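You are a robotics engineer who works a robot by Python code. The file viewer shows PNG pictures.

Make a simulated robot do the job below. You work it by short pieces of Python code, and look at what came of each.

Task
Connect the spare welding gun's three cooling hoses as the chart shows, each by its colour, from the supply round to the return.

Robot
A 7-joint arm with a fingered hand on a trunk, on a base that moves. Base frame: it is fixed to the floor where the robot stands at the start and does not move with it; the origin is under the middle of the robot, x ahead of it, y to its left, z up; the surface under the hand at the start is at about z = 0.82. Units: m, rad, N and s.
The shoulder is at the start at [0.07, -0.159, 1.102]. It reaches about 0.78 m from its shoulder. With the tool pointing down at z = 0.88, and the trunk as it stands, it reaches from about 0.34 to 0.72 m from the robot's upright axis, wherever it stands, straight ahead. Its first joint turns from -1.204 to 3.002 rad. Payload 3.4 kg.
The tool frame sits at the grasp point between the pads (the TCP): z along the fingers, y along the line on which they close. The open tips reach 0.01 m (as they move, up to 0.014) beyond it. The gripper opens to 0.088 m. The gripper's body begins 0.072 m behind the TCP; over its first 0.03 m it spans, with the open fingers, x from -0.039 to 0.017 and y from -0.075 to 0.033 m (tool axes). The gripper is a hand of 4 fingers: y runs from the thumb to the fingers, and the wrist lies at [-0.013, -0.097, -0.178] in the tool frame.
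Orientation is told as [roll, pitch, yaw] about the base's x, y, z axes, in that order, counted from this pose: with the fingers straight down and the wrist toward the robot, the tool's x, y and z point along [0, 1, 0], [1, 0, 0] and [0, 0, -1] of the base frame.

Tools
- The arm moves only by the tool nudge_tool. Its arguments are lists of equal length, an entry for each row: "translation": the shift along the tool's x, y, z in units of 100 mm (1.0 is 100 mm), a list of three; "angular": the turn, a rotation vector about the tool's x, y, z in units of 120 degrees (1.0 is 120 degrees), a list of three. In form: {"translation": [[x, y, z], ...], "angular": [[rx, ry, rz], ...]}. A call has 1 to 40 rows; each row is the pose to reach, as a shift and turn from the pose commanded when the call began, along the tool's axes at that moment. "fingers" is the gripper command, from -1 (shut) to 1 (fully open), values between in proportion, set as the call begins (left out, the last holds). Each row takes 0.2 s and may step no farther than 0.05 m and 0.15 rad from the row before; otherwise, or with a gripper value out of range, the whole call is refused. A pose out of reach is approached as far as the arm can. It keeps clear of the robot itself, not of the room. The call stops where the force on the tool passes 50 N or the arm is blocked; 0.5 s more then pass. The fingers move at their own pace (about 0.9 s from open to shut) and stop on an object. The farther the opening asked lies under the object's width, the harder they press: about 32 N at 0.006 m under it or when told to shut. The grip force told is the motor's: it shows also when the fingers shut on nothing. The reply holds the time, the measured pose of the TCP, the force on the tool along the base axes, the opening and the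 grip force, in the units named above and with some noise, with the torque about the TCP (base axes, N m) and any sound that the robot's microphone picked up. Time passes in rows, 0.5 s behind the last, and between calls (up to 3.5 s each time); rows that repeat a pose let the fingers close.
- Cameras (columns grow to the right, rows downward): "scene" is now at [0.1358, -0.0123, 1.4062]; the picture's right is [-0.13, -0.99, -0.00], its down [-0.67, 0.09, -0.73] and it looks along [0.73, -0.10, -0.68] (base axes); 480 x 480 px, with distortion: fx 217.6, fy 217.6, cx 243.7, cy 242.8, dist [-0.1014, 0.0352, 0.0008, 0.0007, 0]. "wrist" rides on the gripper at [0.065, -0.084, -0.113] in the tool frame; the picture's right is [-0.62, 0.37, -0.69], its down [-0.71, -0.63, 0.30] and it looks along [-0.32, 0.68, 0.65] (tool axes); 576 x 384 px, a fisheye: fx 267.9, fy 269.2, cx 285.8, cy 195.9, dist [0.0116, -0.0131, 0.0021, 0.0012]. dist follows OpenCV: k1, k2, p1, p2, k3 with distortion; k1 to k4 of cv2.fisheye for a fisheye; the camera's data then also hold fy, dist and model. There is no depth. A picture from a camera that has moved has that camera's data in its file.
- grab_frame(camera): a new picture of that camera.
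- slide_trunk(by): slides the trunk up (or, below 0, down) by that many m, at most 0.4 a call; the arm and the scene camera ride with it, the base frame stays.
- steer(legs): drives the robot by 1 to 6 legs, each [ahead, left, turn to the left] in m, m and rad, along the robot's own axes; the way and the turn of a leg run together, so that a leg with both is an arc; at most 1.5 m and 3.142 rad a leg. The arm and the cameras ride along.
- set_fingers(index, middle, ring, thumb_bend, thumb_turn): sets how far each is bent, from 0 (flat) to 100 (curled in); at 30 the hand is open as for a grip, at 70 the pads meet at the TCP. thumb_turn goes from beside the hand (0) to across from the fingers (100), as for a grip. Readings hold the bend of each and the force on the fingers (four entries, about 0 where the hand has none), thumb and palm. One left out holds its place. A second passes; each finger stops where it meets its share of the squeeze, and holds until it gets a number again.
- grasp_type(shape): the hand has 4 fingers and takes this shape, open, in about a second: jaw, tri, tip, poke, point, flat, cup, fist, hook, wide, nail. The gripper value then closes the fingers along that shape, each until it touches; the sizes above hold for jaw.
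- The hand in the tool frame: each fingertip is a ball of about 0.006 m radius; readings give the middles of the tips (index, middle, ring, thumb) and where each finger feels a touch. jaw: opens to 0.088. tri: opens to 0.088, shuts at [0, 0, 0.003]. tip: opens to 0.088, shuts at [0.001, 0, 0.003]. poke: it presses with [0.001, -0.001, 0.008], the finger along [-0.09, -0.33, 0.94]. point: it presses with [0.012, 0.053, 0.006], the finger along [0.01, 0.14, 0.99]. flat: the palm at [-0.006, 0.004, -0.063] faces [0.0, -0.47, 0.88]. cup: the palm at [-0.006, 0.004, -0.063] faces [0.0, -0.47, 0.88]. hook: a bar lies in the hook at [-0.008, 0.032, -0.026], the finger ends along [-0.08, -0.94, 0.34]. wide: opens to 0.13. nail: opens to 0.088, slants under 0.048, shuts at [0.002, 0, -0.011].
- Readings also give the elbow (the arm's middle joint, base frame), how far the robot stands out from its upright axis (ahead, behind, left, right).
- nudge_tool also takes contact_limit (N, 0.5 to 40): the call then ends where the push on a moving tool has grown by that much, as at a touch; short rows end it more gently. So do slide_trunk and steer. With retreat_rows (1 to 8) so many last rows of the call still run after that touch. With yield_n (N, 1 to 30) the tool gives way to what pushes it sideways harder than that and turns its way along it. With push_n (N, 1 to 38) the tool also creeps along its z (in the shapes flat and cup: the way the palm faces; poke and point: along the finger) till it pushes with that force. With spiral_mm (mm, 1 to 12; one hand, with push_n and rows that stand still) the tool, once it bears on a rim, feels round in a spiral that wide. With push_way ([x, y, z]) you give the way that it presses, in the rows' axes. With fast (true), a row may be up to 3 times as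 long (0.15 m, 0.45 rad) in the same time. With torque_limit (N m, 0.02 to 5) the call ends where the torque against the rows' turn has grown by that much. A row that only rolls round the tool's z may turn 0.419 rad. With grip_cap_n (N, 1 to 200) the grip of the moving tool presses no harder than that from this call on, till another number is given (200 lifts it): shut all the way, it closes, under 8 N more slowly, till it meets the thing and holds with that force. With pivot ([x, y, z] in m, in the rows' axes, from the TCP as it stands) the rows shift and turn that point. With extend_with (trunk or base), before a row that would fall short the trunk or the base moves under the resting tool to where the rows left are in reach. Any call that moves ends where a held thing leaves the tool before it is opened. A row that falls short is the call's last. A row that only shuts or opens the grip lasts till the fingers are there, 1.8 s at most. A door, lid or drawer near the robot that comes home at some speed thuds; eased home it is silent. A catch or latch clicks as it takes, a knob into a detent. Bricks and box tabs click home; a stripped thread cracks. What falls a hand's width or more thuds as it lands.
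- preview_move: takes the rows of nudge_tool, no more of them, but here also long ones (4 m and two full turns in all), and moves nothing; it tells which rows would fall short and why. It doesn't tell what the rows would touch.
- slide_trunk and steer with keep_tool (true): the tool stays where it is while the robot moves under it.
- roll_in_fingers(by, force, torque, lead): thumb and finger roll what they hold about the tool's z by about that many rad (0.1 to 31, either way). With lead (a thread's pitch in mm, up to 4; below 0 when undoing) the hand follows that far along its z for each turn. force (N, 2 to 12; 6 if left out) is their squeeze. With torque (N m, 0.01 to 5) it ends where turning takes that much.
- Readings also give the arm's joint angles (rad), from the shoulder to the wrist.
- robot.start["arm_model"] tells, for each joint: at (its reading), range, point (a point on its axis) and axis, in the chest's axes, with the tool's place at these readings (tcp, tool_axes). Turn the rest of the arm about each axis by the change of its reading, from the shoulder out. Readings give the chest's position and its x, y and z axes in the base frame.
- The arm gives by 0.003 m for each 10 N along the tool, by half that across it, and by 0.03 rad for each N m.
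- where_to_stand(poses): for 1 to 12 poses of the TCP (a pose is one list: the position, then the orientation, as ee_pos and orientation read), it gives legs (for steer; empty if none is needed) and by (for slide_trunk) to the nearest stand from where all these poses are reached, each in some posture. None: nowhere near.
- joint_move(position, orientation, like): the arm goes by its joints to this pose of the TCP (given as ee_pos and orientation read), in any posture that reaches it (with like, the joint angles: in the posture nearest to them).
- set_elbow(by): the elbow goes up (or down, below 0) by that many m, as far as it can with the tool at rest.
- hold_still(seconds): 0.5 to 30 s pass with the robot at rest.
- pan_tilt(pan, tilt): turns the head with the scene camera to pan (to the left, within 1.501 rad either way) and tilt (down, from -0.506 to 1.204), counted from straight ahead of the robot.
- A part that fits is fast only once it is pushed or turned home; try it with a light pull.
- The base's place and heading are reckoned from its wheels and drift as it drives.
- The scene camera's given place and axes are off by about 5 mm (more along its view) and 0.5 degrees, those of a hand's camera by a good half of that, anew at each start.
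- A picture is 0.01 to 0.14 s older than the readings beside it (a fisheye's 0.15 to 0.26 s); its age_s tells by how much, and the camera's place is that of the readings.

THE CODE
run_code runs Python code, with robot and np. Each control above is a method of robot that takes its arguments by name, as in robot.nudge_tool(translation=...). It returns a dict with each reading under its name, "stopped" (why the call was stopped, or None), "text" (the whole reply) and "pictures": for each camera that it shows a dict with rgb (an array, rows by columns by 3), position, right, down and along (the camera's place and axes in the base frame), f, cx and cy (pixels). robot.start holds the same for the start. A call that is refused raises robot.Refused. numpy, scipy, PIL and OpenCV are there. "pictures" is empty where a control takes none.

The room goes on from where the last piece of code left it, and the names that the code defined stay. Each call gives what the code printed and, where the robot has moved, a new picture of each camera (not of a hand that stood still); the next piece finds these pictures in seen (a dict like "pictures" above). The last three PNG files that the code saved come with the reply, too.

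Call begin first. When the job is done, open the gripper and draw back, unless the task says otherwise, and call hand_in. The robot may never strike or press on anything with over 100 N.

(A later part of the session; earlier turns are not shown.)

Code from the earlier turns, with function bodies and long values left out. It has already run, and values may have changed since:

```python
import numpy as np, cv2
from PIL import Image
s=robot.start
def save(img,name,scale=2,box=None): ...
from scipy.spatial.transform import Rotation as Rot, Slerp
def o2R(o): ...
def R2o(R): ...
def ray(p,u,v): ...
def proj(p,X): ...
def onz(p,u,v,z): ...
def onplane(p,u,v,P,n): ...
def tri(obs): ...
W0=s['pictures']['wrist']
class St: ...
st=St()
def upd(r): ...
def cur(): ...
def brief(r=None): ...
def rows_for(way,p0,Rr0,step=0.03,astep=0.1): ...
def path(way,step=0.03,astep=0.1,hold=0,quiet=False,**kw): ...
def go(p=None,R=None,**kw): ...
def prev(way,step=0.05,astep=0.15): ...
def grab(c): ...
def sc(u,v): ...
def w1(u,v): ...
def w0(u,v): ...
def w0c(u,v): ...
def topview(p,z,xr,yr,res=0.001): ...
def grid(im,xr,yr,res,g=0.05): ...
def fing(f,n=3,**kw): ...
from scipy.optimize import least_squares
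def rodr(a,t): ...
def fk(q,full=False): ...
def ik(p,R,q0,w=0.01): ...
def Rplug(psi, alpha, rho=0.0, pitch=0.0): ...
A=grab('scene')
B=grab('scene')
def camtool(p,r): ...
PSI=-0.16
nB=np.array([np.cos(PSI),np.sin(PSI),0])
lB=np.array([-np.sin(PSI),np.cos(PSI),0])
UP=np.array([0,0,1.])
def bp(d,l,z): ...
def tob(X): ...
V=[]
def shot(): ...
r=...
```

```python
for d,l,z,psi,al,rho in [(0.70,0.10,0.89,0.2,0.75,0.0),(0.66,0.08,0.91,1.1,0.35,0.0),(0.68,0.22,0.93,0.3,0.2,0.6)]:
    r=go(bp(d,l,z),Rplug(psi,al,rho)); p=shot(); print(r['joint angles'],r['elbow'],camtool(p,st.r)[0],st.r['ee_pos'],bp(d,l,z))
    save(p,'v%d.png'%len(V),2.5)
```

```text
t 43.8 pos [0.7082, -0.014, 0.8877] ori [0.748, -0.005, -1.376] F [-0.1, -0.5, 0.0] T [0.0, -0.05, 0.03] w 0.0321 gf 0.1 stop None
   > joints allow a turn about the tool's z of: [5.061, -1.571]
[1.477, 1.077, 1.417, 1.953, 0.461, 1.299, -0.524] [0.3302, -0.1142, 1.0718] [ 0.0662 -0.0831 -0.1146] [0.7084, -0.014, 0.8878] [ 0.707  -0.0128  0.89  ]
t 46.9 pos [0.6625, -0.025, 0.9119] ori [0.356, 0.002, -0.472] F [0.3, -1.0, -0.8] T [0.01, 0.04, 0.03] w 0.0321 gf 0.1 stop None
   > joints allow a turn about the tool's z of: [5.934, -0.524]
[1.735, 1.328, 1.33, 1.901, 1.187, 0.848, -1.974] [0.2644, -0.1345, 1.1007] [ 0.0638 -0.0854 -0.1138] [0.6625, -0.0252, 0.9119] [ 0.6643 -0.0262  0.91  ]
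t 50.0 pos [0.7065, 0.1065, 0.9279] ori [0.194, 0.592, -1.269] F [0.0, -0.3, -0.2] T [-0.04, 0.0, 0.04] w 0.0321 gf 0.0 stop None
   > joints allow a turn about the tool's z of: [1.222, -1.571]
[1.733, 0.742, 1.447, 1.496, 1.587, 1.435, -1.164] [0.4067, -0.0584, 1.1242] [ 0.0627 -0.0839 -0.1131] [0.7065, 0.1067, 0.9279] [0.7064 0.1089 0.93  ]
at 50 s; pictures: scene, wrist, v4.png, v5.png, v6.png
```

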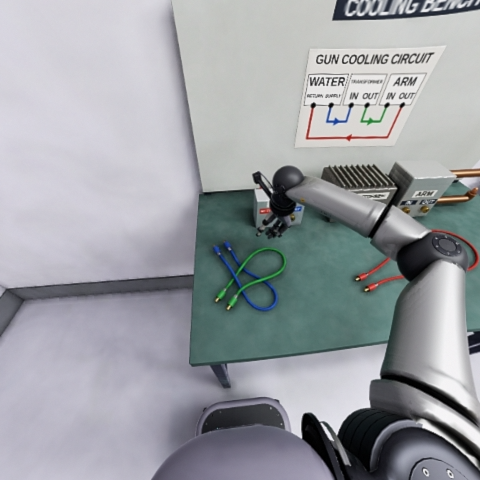

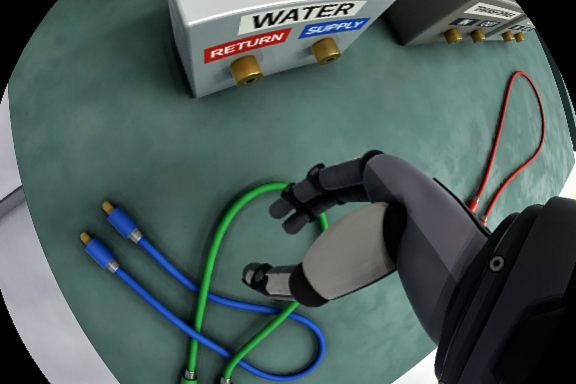

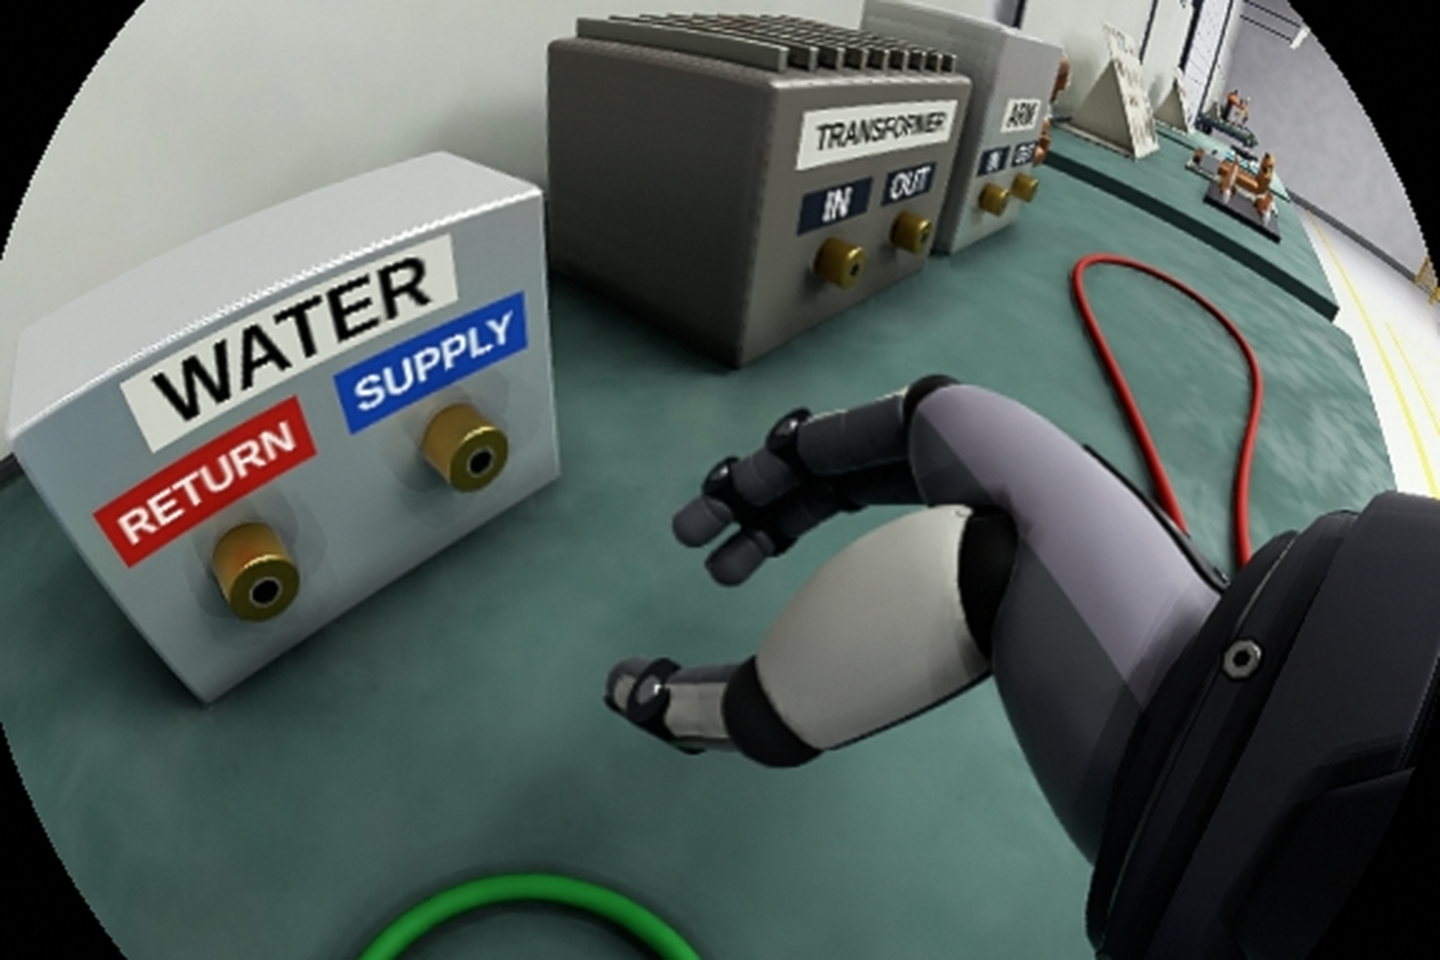

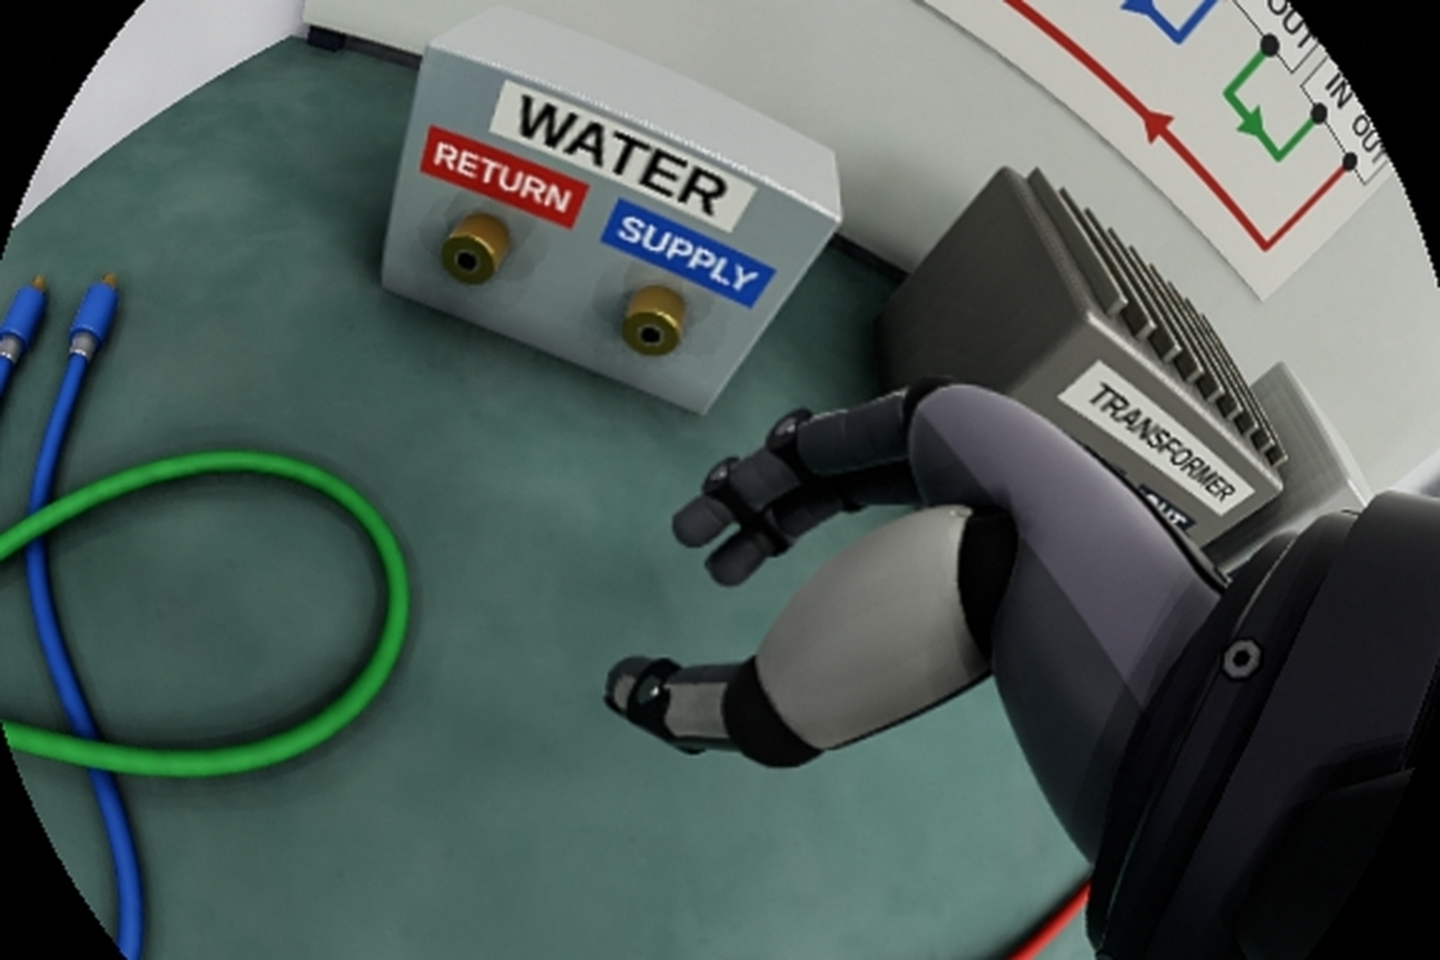

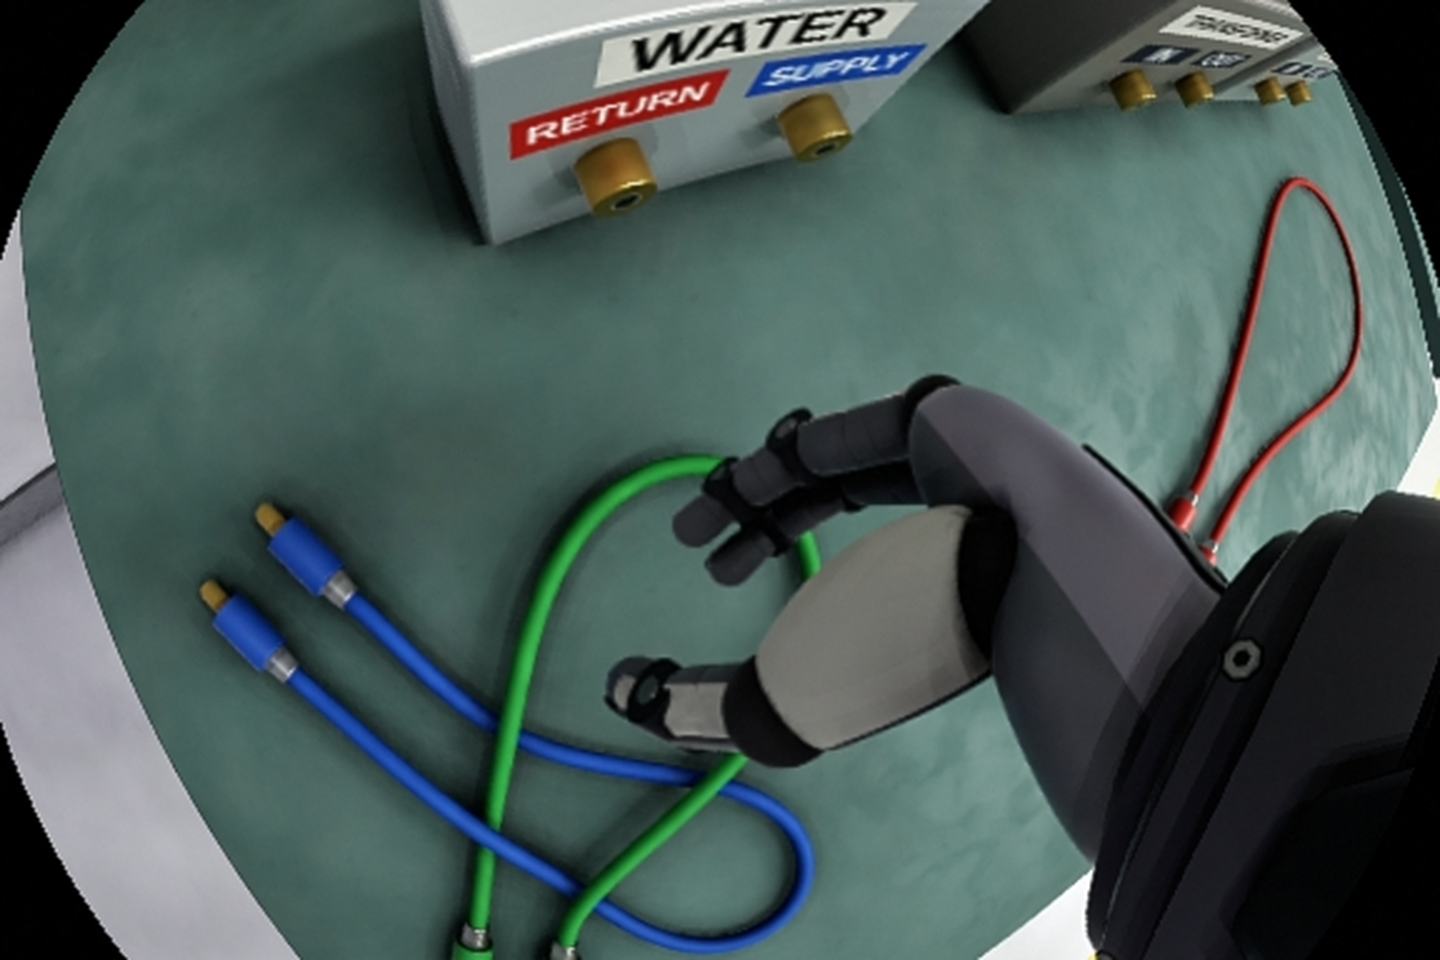

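```python
F=[dict(rTL=(528,247),rTR=(637,345),rBR=(616,364),rBL=(505,272),sTL=(651,362),sBL=(631,380),wTL=(599,247),wTR=(764,399),wBR=(735,415),wBL=(576,273),ret=(520,360),sup=(644,462),d3=(1221,280),d4=(1239,336),d5=(1256,398),d6=(1266,439),cBR=(1163,474),b1=(116,228),b2=(188,250)),
dict(rTL=(431,263),rTR=(612,312),rBR=(586,344),rBL=(411,302),sTL=(638,322),sTR=(771,362),sBR=(752,389),sBL=(612,352),wTL=(539,225),wTR=(780,312),wBR=(747,342),wBL=(509,268),ret=(479,394),sup=(657,430),d3=(1151,5),d4=(1174,54),d5=(1197,108),d6=(1212,145),cBR=(1117,202),b2=(26,490)),
dict(rTL=(191,600),rTR=(331,409),rBR=(349,436),rBL=(221,617),sTL=(359,378),sTR=(497,234),sBR=(498,275),sBL=(373,411),wTL=(193,492),wTR=(444,218),wBR=(450,265),wBL=(227,523),ret=(343,575),sup=(483,394),tin=(751,105),tout=(805,56)),
dict(rTL=(94,515),rTR=(297,397),rBR=(317,453),rBL=(130,568),sTL=(334,378),sTR=(523,292),sBR=(527,347),sBL=(351,434),wTL=(121,383),wTR=(451,235),wBR=(458,300),wBL=(154,452),ret=(265,591),sup=(480,460),tin=(855,268),tout=(925,237)),
dict(rTL=(430,127),rTR=(589,184),rBR=(575,229),rBL=(420,171),sTL=(619,199),sTR=(775,270),sBR=(752,308),sBL=(601,241),wTL=(505,81),wTR=(757,186),wBR=(732,232),wBL=(489,131),ret=(467,260),sup=(650,334),d4=(1269,45),d5=(1319,113),d6=(1350,161),cBR=(1267,246),b2=(111,276),b1=(39,278)),
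dict(rTL=(511,124),rTR=(728,70),rBR=(714,104),rBL=(510,159),sTL=(767,63),sTR=(925,44),sBR=(906,72),sBL=(745,97),wBL=(594,88),wBR=(890,37),wTL=(601,42),ret=(626,200),sup=(827,149),b2=(262,507),b1=(207,583))]
F=[{k:((np.array(v)+.5)/2.5-.5) for k,v in f.items()} for f in F]
names=sorted({k for f in F for k in f})
def camR(p):
    M=np.stack([p['right'],p['down'],p['along']],1); u,_,vt=np.linalg.svd(M); return u@vt
def mk(p,pos,R):
    q=dict(p); q['position']=pos; q['right'],q['down'],q['along']=R.T; return q
CT=np.array([0.065,-0.084,-0.113]); CR=Rot.from_matrix([camtool(p,dict(orientation=p['ori'],ee_pos=p['ee']))[1] for p in V]).mean().as_matrix()
X0={k:tri([(V[i],*F[i][k]) for i in range(6) if k in F[i]])[0] for k in names}
def cams(x,mode):
    out=[]
    for p in V[:6]:
        if mode=='cam':
            R=camR(p); out.append(mk(p,p['position']+R@CR.T@x[:3],R@Rot.from_rotvec(x[3:6]).as_matrix()))
        elif mode=='ee':
            R=o2R(p['ori']); out.append(mk(p,p['ee']+R@(CT+x[:3]),R@CR@Rot.from_rotvec(x[3:6]).as_matrix()))
    return out
for mode in ['cam','ee']:
    def res(x):
        cs=cams(x,mode); X=x[6:].reshape(-1,3); e=[]
        for i,f in enumerate(F):
            ks=list(f); e.append((proj(cs[i],X[[names.index(k) for k in ks]])-np.array([f[k] for k in ks])).ravel())
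        return np.concatenate(e)
    x0=np.r_[np.zeros(6),np.concatenate([X0[k] for k in names])]
    o=least_squares(res,x0,loss='soft_l1',x_scale=0.001)
    print(mode,'rms0',res(x0).std(),'rms',o.fun.std(),o.x[:6])
    X=dict(zip(names,o.x[6:].reshape(-1,3)))
    for k in ['ret','sup','tin','tout','rTL','rBL','sTR','sBR','b1','b2']: print('  ',k,tob(X[k]))
    globals()['sol_'+mode]=o.x
for p in V: print(Rot.from_matrix(CR.T@camtool(p,dict(orientation=p['ori'],ee_pos=p['ee']))[1]).as_rotvec())
```

```text
cam rms0 0.9095469187256331 rms 0.7202840404449895 [ 0.0033 -0.0022  0.0001 -0.0058  0.0149 -0.0004]
   ret [0.7945 0.1756 0.8731]
   sup [0.793  0.0963 0.8743]
   tin [ 0.7924 -0.1288  0.874 ]
   tout [ 0.7921 -0.2139  0.8734]
   rTL [0.8123 0.2091 0.9138]
   rBL [0.8125 0.2091 0.8928]
   sTR [0.8121 0.0619 0.9139]
   sBR [0.8101 0.0621 0.8946]
   b1 [0.7398 0.3757 0.8294]
   b2 [0.7559 0.3387 0.8297]
ee rms0 1.2788875409502298 rms 0.5674930283055715 [-0.0021  0.0016  0.0008 -0.0087 -0.0093 -0.0044]
   ret [0.7949 0.1763 0.8677]
   sup [0.7938 0.0969 0.8682]
   tin [ 0.7955 -0.1253  0.8668]
   tout [ 0.796  -0.2082  0.8657]
   rTL [0.8122 0.2094 0.9092]
   rBL [0.8126 0.2099 0.8878]
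   sTR [0.8127 0.0627 0.9079]
   sBR [0.8105 0.0632 0.889 ]
   b1 [0.7384 0.3775 0.8278]
   b2 [0.7547 0.3403 0.8275]
[-0.0011  0.0006 -0.0001]
[-0.0007  0.0005  0.0013]
[ 0.0014 -0.0006  0.0013]
[-0.0001  0.0006 -0.0012]
[ 0.001   0.     -0.0022]
[-0.0005 -0.0012  0.0009]
at 50 s; pictures: none, as the robot has not moved
```

```python
CTc=CT+sol_ee[:3]; CRc=CR@Rot.from_rotvec(sol_ee[3:6]).as_matrix()
def fix(p):
    R=o2R(p['ori']); return mk(p,p['ee']+R@CTc,R@CRc)
def rect(p,O,ex,ey,w,h,res):
    # picture of the plane through O, right=ex, down=ey, centred on O
    u=(np.arange(w)-(w-1)/2)*res; v=(np.arange(h)-(h-1)/2)*res
    U,Vv=np.meshgrid(u,v); pts=np.asarray(O)+U.reshape(-1,1)*ex+Vv.reshape(-1,1)*ey
    uv=proj(p,pts).astype(np.float32)
    return cv2.remap(np.ascontiguousarray(p['rgb']),uv[:,0].reshape(h,w),uv[:,1].reshape(h,w),cv2.INTER_CUBIC)
def mmgrid(im,res,g=0.005,a=0.25):
    ov=im.copy(); h,w=im.shape[:2]
    for k in range(-60,61):
        u=int(round((w-1)/2+k*g/res)); v=int(round((h-1)/2+k*g/res)); c=(255,255,0) if k==0 else (255,255,255)
        cv2.line(ov,(u,0),(u,h),c,1); cv2.line(ov,(0,v),(w,v),c,1)
    return cv2.addWeighted(ov,a,im,1-a,0)
def unit(v): v=np.asarray(v,float); return v/np.linalg.norm(v)
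def sideview(p,O,a,w=700,h=300,res=0.0001):
    d=unit(np.asarray(O)-p['position']); ey=unit(np.cross(d,a)); return rect(p,O,a,ey,w,h,res)
Vc=[fix(p) for p in V]
def f25(i,u,v): return (Vc[i],(u+.5)/2.5-.5,(v+.5)/2.5-.5)
fer,e=tri([f25(0,160,328),f25(1,53,613),f25(4,85,343),f25(5,339,591)]);print(fer,e)
tip,e=tri([f25(0,188,250),f25(1,26,490),f25(4,111,276),f25(5,262,507)]);print(tip,e,np.linalg.norm(tip-fer))
a=unit(tip-fer); O=(tip+fer)/2
ims=[mmgrid(sideview(Vc[i],O,a),0.0001) for i in (0,1,4,5)]
save(np.vstack([np.hstack(ims[:2]),np.hstack(ims[2:])]),'a.png',1)
X=dict(zip(names,sol_ee[6:].reshape(-1,3)))
ims=[mmgrid(rect(Vc[i],X[k],-lB,-UP,350,350,0.0001),0.0001) for k in ('ret','sup') for i in (1,2,3,4)]
save(np.vstack([np.hstack(ims[:4]),np.hstack(ims[4:])]),'b.png',1)
```

```text
[0.7566 0.2035 0.8309] [0.6, 0.6, 1.2, 0.8]
[0.7993 0.2159 0.8275] [1.1, 1.0, 0.4, 0.6] 0.0445101006405214
at 50 s; pictures: a.png, b.png
```

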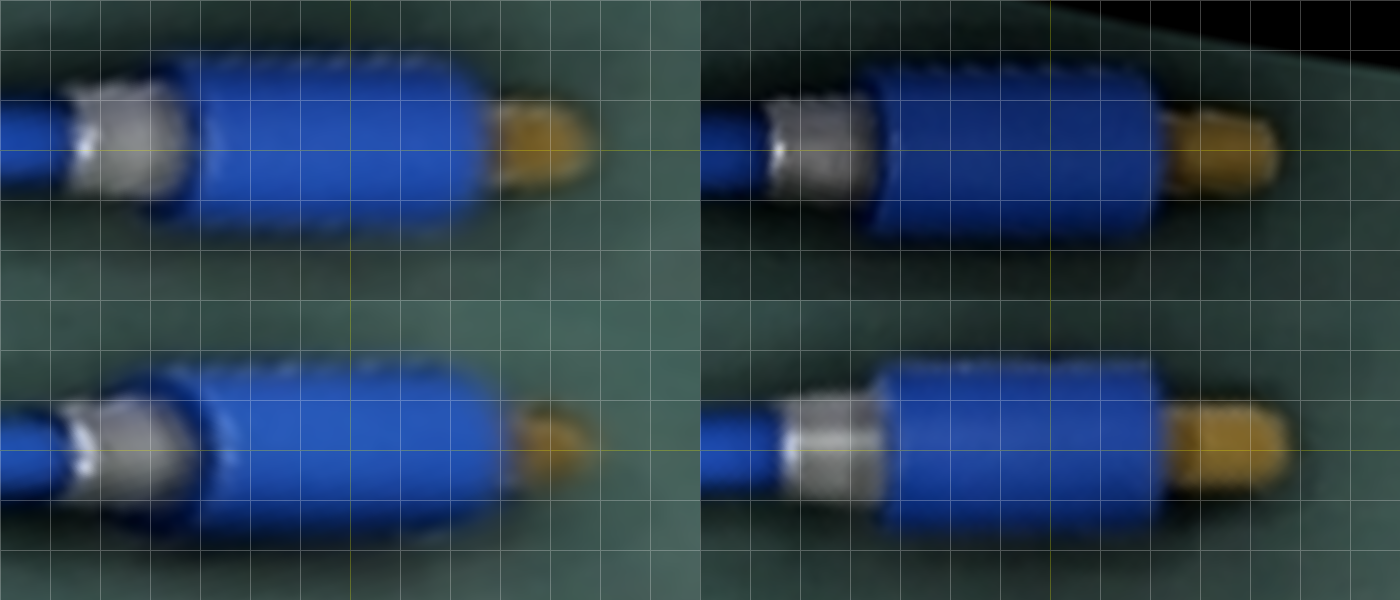

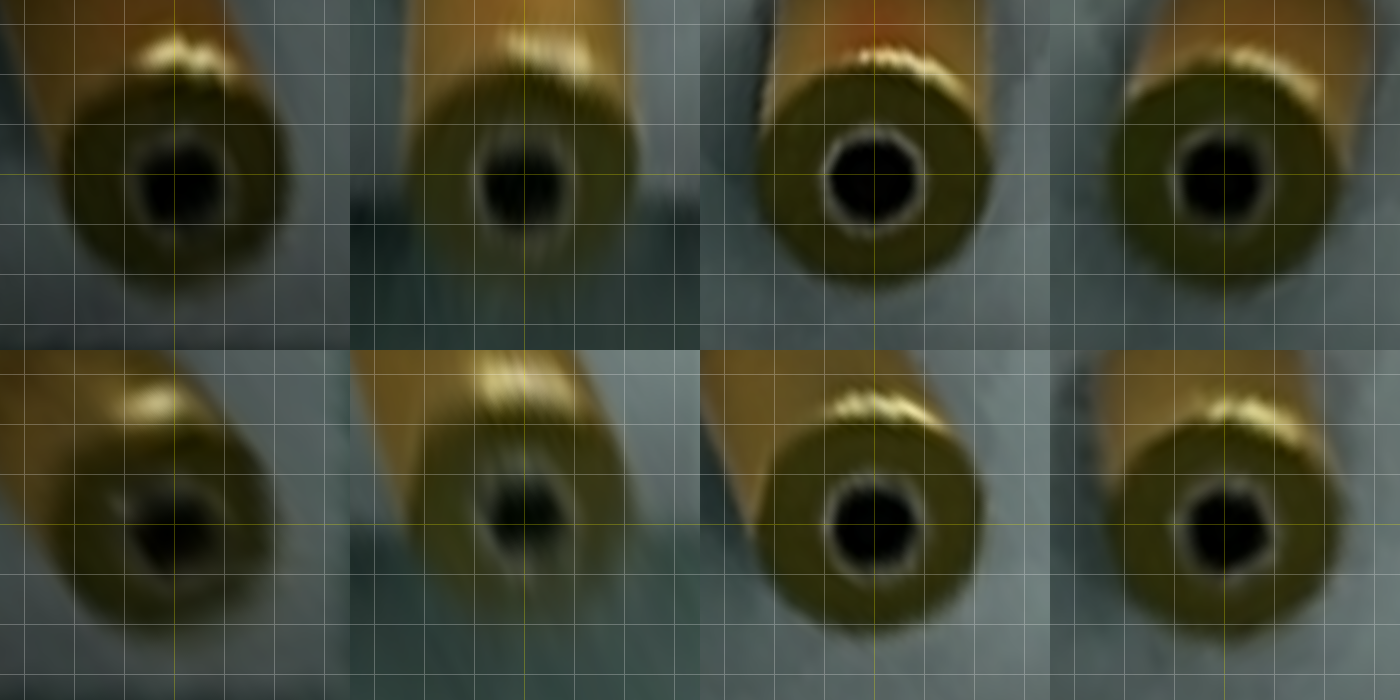

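```python
def shot(n=None):
    r=upd(robot.hold_still(seconds=0.5))
    p=dict(grab('wrist')); p['ee']=np.array(r['ee_pos']); p['ori']=np.array(r['orientation']); p['q']=r['joint angles']; p['tips']=np.array(r['fingertips']); V.append(p); return fix(p)
def btop(p,z,dr,lr,res=0.001,g=0.05):
    w=int((lr[1]-lr[0])/res); h=int((dr[1]-dr[0])/res)
    im=rect(p,bp(np.mean(dr),np.mean(lr),z),-lB,-nB,w,h,res)
    return grid(im,dr,lr,res,g)
r=go(bp(0.56,0.28,0.98),Rplug(0.6,0.1,0.2)); pa=shot()
save(btop(pa,0.826,(0.35,0.85),(0.0,0.5),0.0005),'a.png',1)
print(r['joint angles'])
```

```text
t 52.9 pos [0.5979, 0.1893, 0.9806] ori [0.103, 0.207, -0.968] F [1.0, 0.0, -0.1] T [0.01, 0.0, -0.05] w 0.0321 gf 0.0 stop None
   > joints allow a turn about the tool's z of: [4.887, -1.571]
[1.941, 0.668, 1.443, 2.053, 1.461, 1.707, -0.948]
at 53 s; pictures: scene, wrist, a.png
```

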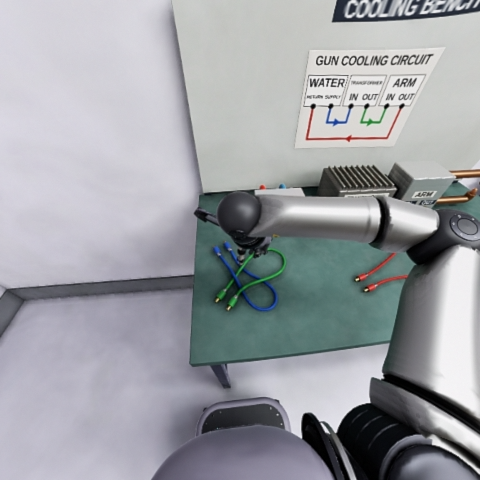

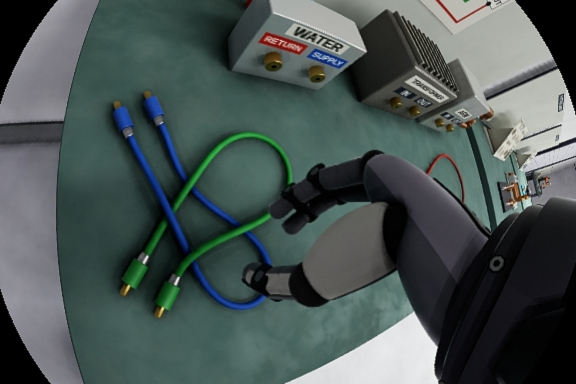

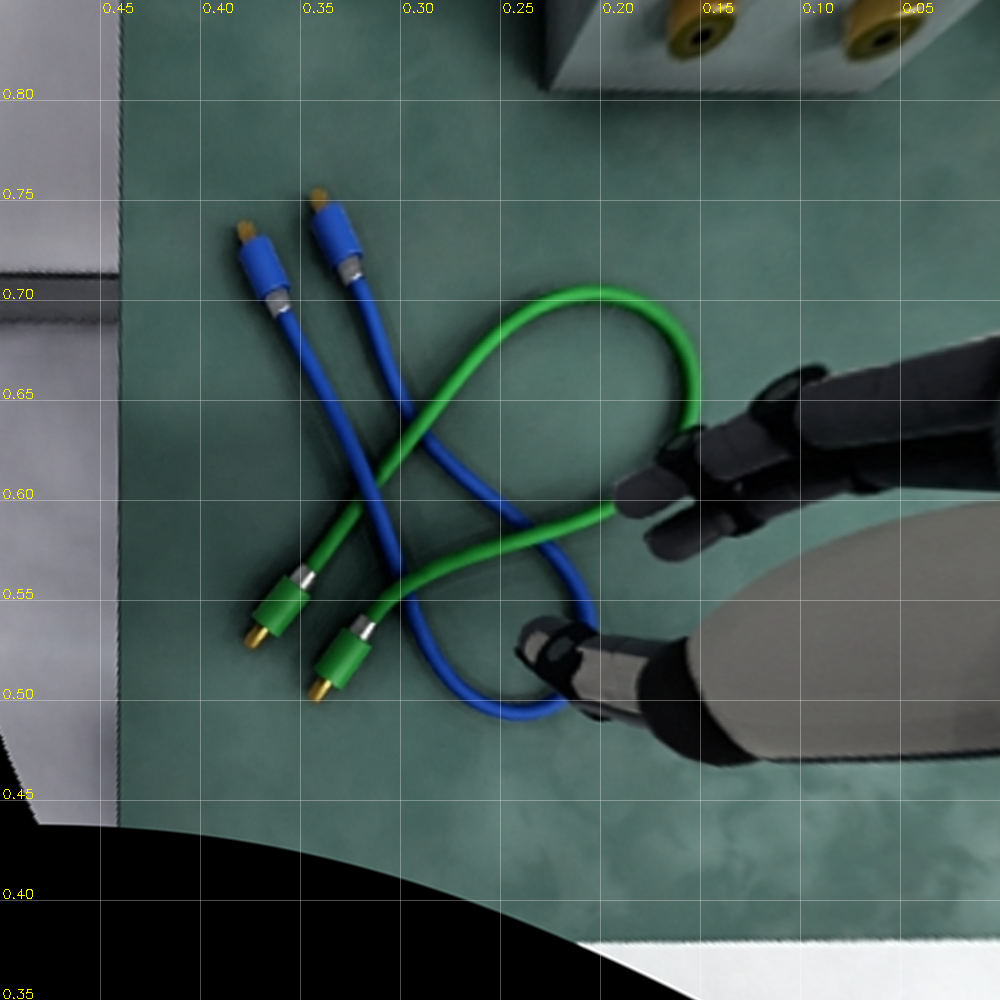

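```python
ZP=0.8285; AL=0.44
def pickpose(C,psi,al=AL,dz=0.001,back=0.0):
    R=Rplug(psi,al); a=np.array([np.cos(psi),np.sin(psi),0])
    return np.array([C[0],C[1],C[2]+dz])-back*a-R@np.array([0,0,0.003]),R
C=bp(0.521,0.329,ZP); psi=2.55+PSI
p,R=pickpose(C,psi)
prev([(p+[0,0,0.10],R),(p,R)])
```

```text
would fall short: row 13, 14 (row 13: joint 7 at its end (1 is at the shoulder); short by 0.01 m and 0.017 rad; another posture of the arm reaches the last pose; with extend_with the robot looks for a place from which the rows are in reach)
fingertips at the last pose, as now bent (base frame): [[0.577, 0.262, 0.833], [0.587, 0.252, 0.826], [0.591, 0.21, 0.865], [0.551, 0.224, 0.831]]
at 53 s; pictures: scene, wrist
```

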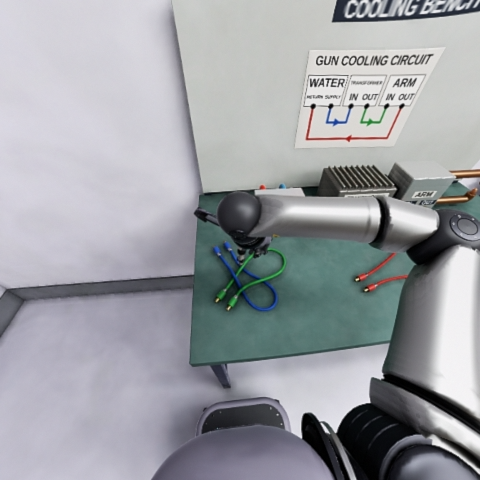

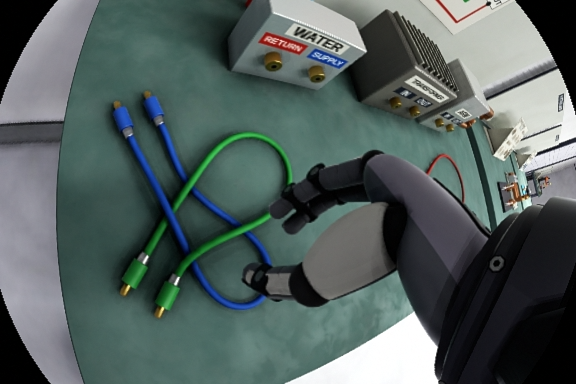

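```python
def chk(p,R,base=None,q0=None,zc=None):
    if base is None:
        x,y,h=st.r['robot x, y, heading']; B=np.array([x,y,0.])
    else:
        B=bp(base[0],base[1],0); h=PSI+base[2]
    B[2]=zc or st.r['chest position'][2]
    Rb=rodr(UP,h); q,e,m=ik(Rb.T@(np.asarray(p)-B),Rb.T@R,np.array(st.r['joint angles']) if q0 is None else q0)
    el=Rb@fk(q,True)[2][3]+B
    return q,e,m,el
print(tob(np.r_[st.r['robot x, y, heading'][:2],0]),st.r['chest position'])
for base in [(0.117,0.338,0),(0.117,0.2,0),(0.117,0.1,0),(0.117,0.2,0.3),(0.05,0.2,0)]:
    for al in (0.44,0.1):
        q,e,m,el=chk(*pickpose(C,psi,al),base=base); print(base,al,q.round(2),round(e,3),round(m,2),el)
```

```text
[0.1168 0.3383 0.    ] [0.1688, 0.3082, 1.0931]
(0.117, 0.338, 0) 0.44 [ 1.09  0.94  1.8   2.    1.57  0.88 -3.  ] 0.083 0.0 [ 0.3466 -0.0856  1.0125]
(0.117, 0.338, 0) 0.1 [ 2.26  0.44  0.44  2.15  0.09  0.06 -1.15] 0.0 0.36 [0.4087 0.0075 1.2381]
(0.117, 0.2, 0) 0.44 [ 1.42  0.51  1.41  1.79  1.6   0.63 -2.78] 0.0 0.22 [ 0.4239 -0.1392  1.05  ]
(0.117, 0.2, 0) 0.1 [ 1.99  0.21  0.86  1.94  1.07  0.34 -1.95] 0.0 0.57 [ 0.4429 -0.0658  1.1905]
(0.117, 0.1, 0) 0.44 [ 1.43  0.17  1.39  1.54  1.55  0.61 -2.64] 0.0 0.36 [ 0.4453 -0.1501  1.0503]
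(0.117, 0.1, 0) 0.1 [ 1.69  0.03  1.18  1.65  1.19  0.64 -2.2 ] 0.0 0.43 [ 0.4536 -0.1138  1.1166]
(0.117, 0.2, 0.3) 0.44 [ 1.7   0.88  1.07  2.02  1.55  0.41 -2.6 ] 0.0 0.41 [ 0.4618 -0.138   1.105 ]
(0.117, 0.2, 0.3) 0.1 [ 2.05  0.61  0.73  2.16  0.83  0.46 -1.78] 0.0 0.35 [ 0.4791 -0.0798  1.1856]
(0.05, 0.2, 0) 0.44 [ 1.2   0.4   1.74  1.5   1.57  0.88 -3.  ] 0.032 0.0 [ 0.3596 -0.1009  1.0008]
(0.05, 0.2, 0) 0.1 [ 1.77  0.29  1.06  1.67  1.5   0.47 -2.62] 0.0 0.38 [ 0.3847 -0.0761  1.1345]
at 53 s; pictures: none, as the robot has not moved
```

```python
r=upd(robot.steer(legs=[[0,-0.16,0]])); brief(r); print(tob(np.r_[st.r['robot x, y, heading'][:2],0]),r['robot x, y, heading'])
p,R=pickpose(C,psi)
prev([(p+[0,0,0.12],R),(p,R)])
```

```text
t 55.4 pos [0.5738, 0.0325, 0.9806] ori [0.103, 0.207, -0.968] F [0.3, -0.4, -0.5] T [-0.03, -0.02, 0.02] w 0.0321 gf 0.0 stop None
[0.1196 0.1713 0.    ] [0.1454, 0.1501, -0.159]
every row is in reach
fingertips at the last pose, as now bent (base frame): [[0.576, 0.261, 0.832], [0.586, 0.251, 0.826], [0.591, 0.209, 0.865], [0.55, 0.223, 0.83]]
at 55 s; pictures: scene, wrist
```

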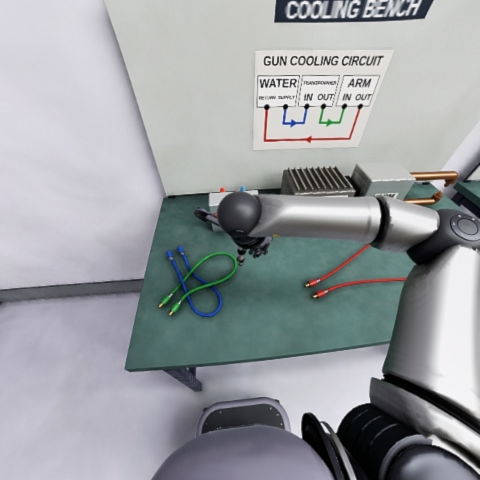

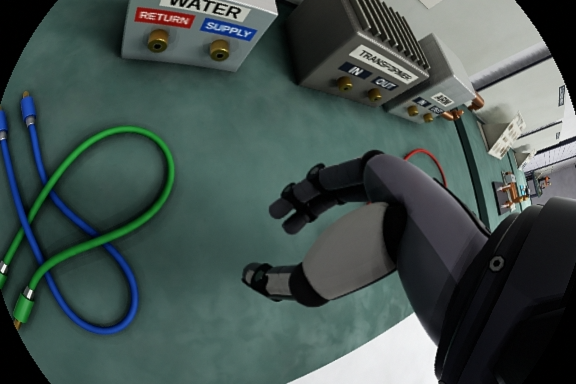

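```python
RS,HS,RN,LN,RF,LF=0.0085,0.014,0.0042,0.0125,0.0055,0.010
def circ(c,a,r,n=40):
    u=unit(np.cross(a,[0.1,0.2,1.])); v=np.cross(a,u); t=np.linspace(0,2*np.pi,n,endpoint=False)
    return c+r*(np.outer(np.cos(t),u)+np.outer(np.sin(t),v))
def plugparts(c,a):
    return [np.vstack([circ(c-HS*a,a,RS),circ(c+HS*a,a,RS)]),np.vstack([circ(c+HS*a,a,RN),circ(c+(HS+LN-.002)*a,a,RN),circ(c+(HS+LN)*a,a,RN-.0012)]),np.vstack([circ(c-HS*a,a,RF),circ(c-(HS+LF)*a,a,RF)])]
def sockparts(m,n=None):
    n=nB if n is None else n
    return [np.vstack([circ(m,n,.0115),circ(m+.018*n,n,.0115)]),circ(m,n,.0115),circ(m,n,.0047)]
def overlay(p,parts,centre,half=55,sc=7,cols=None,pts=()):
    u,v=proj(p,centre); u0,v0=int(u)-half,int(v)-half
    im=np.array(Image.fromarray(p['rgb']).crop((u0,v0,u0+2*half,v0+2*half)).resize((2*half*sc,2*half*sc),Image.BICUBIC))
    im=(255*(im/255.)**0.75).astype(np.uint8)
    for i,X in enumerate(parts):
        uv=((proj(p,X)-[u0,v0]+.5)*sc-.5).astype(np.float32)
        cv2.polylines(im,[np.round(cv2.convexHull(uv)*8).astype(np.int32)],True,cols[i] if cols else (255,255,255),1,cv2.LINE_AA,3)
    for X in pts:
        uv=((proj(p,X)-[u0,v0]+.5)*sc-.5); cv2.drawMarker(im,tuple(np.round(uv).astype(int).tolist()),(255,0,255),cv2.MARKER_CROSS,12,1)
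    return im
def score(rgb,col):
    f=rgb.astype(float); R,G,B=f[...,0],f[...,1],f[...,2]; S=R+G+B+40
    brass=np.clip(((R-B)/S-0.02)/0.14,0,1)*np.clip(((G-B)/S)/0.06,0,1)
    if col=='g': m=np.clip((np.minimum(G-B,G-R)/S-0.08)/0.14,0,1); brass*=np.clip(((R-G)/S+0.10)/0.08,0,1)
    if col=='b': m=np.clip(((B-G)/S+0.0)/0.2,0,1)
    if col=='r': m=np.clip(((R-G)/S+0.0)/0.3,0,1)*(1-np.clip(((G-B)/S-0.03)/0.06,0,1))
    return m,brass
def hullsd(uv,pix):
    H=cv2.convexHull(uv.astype(np.float32),returnPoints=False).ravel(); H=uv[H]
    e=np.roll(H,-1,0)-H; L=np.linalg.norm(e,axis=1); k=L>1e-6; n=np.stack([e[k,1],-e[k,0]],1)/L[k,None]; H=H[k]
    if ((H.mean(0)-H)*n).sum()>0: n=-n
    return (pix@n.T-(H*n).sum(1)).max(1)
def sig(x): return 1/(1+np.exp(np.clip(x,-30,30)))
def plugres(p,col,c0,a0,occl=None):
    m,b=score(p['rgb'],col); uv=proj(p,np.vstack(plugparts(c0,a0))); lo=np.maximum(uv.min(0)-12,0).astype(int); hi=np.minimum(uv.max(0)+12,[575,383]).astype(int)
    U,Vv=np.meshgrid(np.arange(lo[0],hi[0]),np.arange(lo[1],hi[1])); pix=np.stack([U.ravel(),Vv.ravel()],1)
    sd=[hullsd(proj(p,X),pix) for X in plugparts(c0,a0)]
    k=(np.minimum(sd[0],sd[1])<7)&~((sd[2]<3)&(sd[0]>0))
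    if occl is not None: k&=~occl[pix[:,1],pix[:,0]]
    pix=pix[k]; mm=m[pix[:,1],pix[:,0]]; bb=b[pix[:,1],pix[:,0]]
    def f(c,a):
        s0,s1,s2=[sig(hullsd(proj(p,X),pix)/0.6) for X in plugparts(c,a)]
        if (p['position']-c-HS*a)@a>0: s0=s0*(1-s1)
        else: s1=s1*(1-s0)
        if (p['position']-c+HS*a)@a<0: s0=s0*(1-s2)
        return np.r_[s0-mm,s1-bb]
    return f
def hd(psi,th=0.): return np.array([np.cos(psi)*np.cos(th),np.sin(psi)*np.cos(th),np.sin(th)])
def fitbench(p,col,C,psi,z=None):
    z=z or ZP; x=np.array([C[0],C[1],psi])
    for it in range(4):
        f=plugres(p,col,np.r_[x[:2],z],hd(x[2]))
        o=least_squares(lambda x:f(np.r_[x[:2],z],hd(x[2])),x,x_scale=[.001,.001,.05],diff_step=None,max_nfev=25); x=o.x
    return np.r_[x[:2],z],x[2],o.fun.std()
p,R=pickpose(C,psi)
path([(p+[0,0,0.12],R),(p+[0,0,0.045],R)]); pa=shot()
C1,psi1,e=fitbench(pa,'g',C,psi); print(C,psi,C1,psi1,e)
save(overlay(pa,plugparts(C1,hd(psi1)),C1),'a.png',1)
```

```text
t 60.2 pos [0.5693, 0.2401, 0.8775] ori [0.441, 0.0, 0.818] F [0.2, -0.2, -0.2] T [0.02, 0.0, 0.0] w 0.0321 gf 0.0 stop None
   > joints allow a turn about the tool's z of: [2.967, -0.175]
[0.5668 0.2418 0.8285] 2.3899999999999997 [0.5708 0.2401 0.8285] 2.3866542816380307 0.3446783997437419
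at 61 s; pictures: scene, wrist, a.png
```

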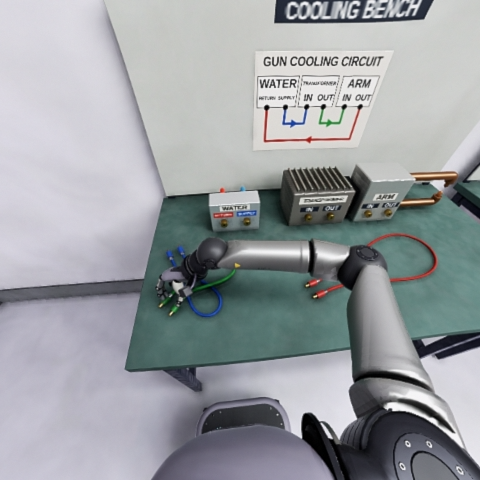

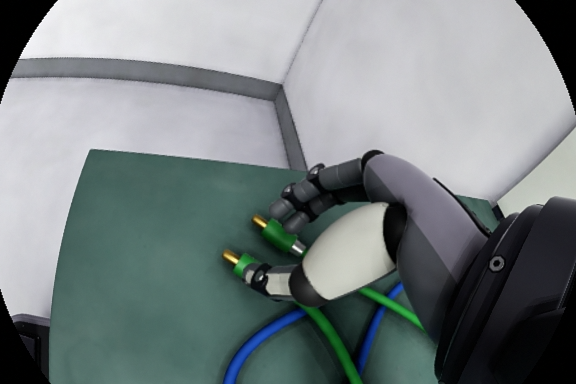

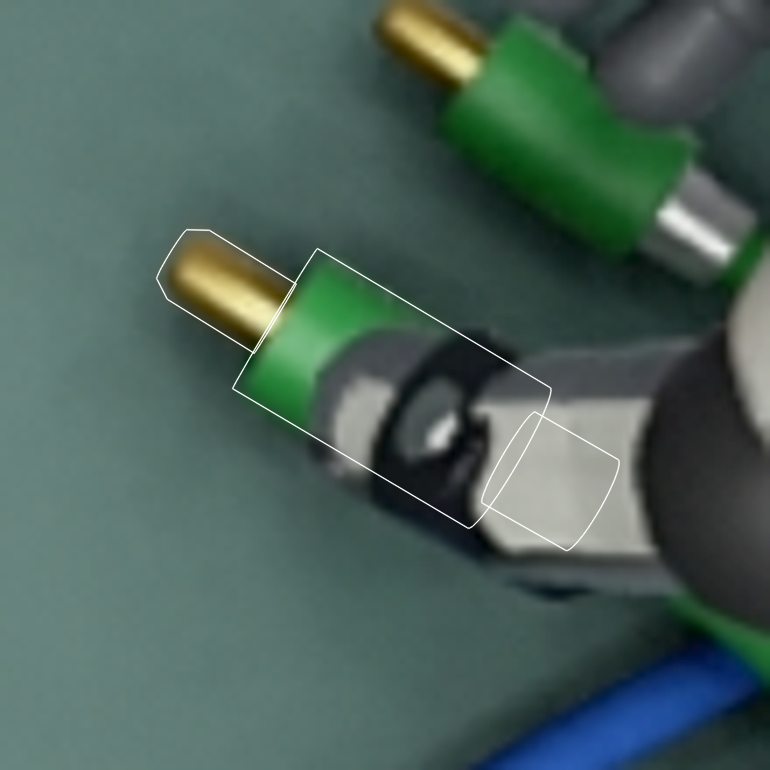

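```python
RN,LN=0.004,0.012
p,R=pickpose(C1,psi1)
go(p+[0,0,0.010],R,step=0.015); pa=shot()
C2,psi2,e=fitbench(pa,'g',C1,psi1); print(C2,psi2,e)
def tipsw(r=None):
    r=r or st.r; return np.array(r['ee_pos'])+np.array(r['fingertips'])@o2R(r['orientation']).T
save(overlay(pa,plugparts(C2,hd(psi2)),C2,pts=tipsw()),'a.png',1)
p,R=pickpose(C2,psi2)
r=go(p+[0,0,-0.004],R,step=0.002,contact_limit=3); print(tipsw(),r['finger forces'])
```

```text
t 62.0 pos [0.5708, 0.2416, 0.8416] ori [0.442, 0.0, 0.818] F [0.0, -0.5, 0.0] T [0.01, -0.01, 0.0] w 0.0321 gf 0.0 stop None
   > joints allow a turn about the tool's z of: [2.793, 0.0]
[0.5705 0.2406 0.8285] 2.4106437523325175 0.21003196942127028
t 63.9 pos [0.57, 0.238, 0.8398] ori [0.442, -0.006, 0.825] F [1.2, 0.0, 1.5] T [0.01, 0.0, -0.04] w 0.0324 gf 0.0 stop stopped in row 5: the force on the tool changed by as much as was asked; the commanded pose now lies on the row's line, as far along as the tool got
   > touch: [-, [-0.0097, 0.0358, -0.0001], -, -]
   > joints allow a turn about the tool's z of: [2.793, 0.0]
   > stopped in row 5: the force on the tool changed by as much as was asked; the commanded pose now lies on the row's line, as far along as the tool got
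[[0.5793 0.2587 0.8407]
 [0.589  0.2521 0.8337]
 [0.5947 0.2072 0.8722]
 [0.5538 0.2219 0.8374]] [0.1, 0.7, 0.0, 0.0, 0.1, 0.0]
at 64 s; pictures: scene, wrist, a.png
```

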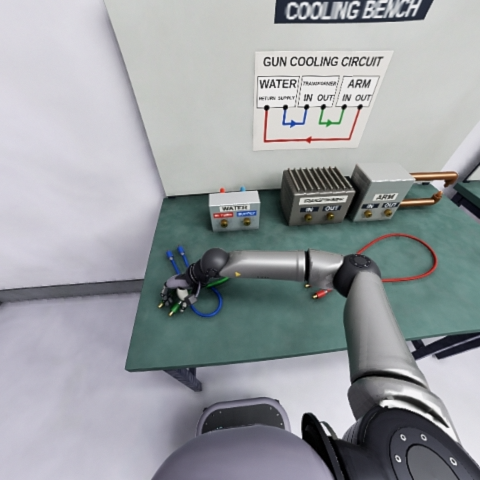

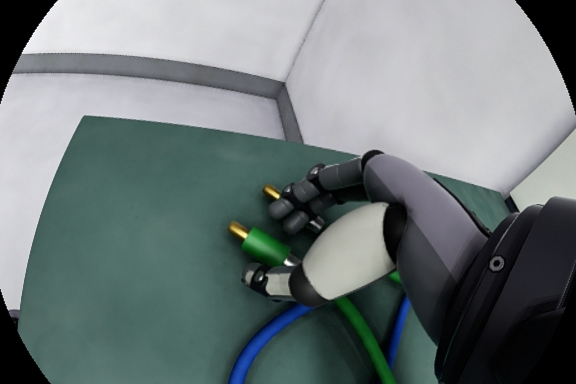

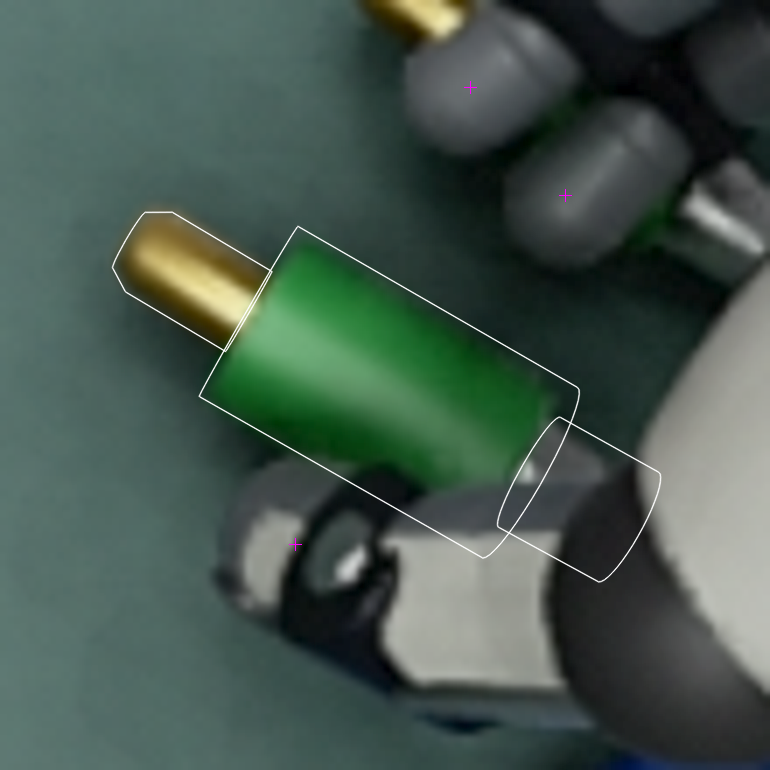

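```python
RS=0.008
r=fing(-0.45,2); pa=shot()
C2,psi2,e=fitbench(pa,'g',C2,psi2); print(C2,psi2,e,st.r['gripper_width'])
p,R=pickpose(C2,psi2); p=p-0.0015*R[:,1]
r=path([(p+[0,0,0.008],R),(p+[0,0,-0.005],R)],step=0.002,contact_limit=3); print(tipsw(),r['finger forces'])
pa=shot(); save(overlay(pa,plugparts(C2,hd(psi2)),C2,pts=tipsw()),'a.png',1)
```

```text
[0.5994 0.2112 0.8285] 2.144662504519764 0.3700598020501025 0.0237
t 72.0 pos [0.5995, 0.2101, 0.8372] ori [0.444, -0.001, 0.577] F [0.3, 0.6, 0.4] T [-0.02, 0.06, 0.01] w 0.0236 gf 0.1 stop stopped in row 25: the force on the tool changed by as much as was asked; the commanded pose now lies on the row's line, as far along as the tool got
   > joints allow a turn about the tool's z of: [2.967, -0.175]
   > stopped in row 25: the force on the tool changed by as much as was asked; the commanded pose now lies on the row's line, as far along as the tool got
[[0.6103 0.2266 0.8384]
 [0.6177 0.2147 0.8309]
 [0.616  0.1742 0.8695]
 [0.5838 0.2012 0.8343]] [0.1, 0.0, 0.0, 0.0, 0.0, 0.0]
at 73 s; pictures: scene, wrist, a.png
```

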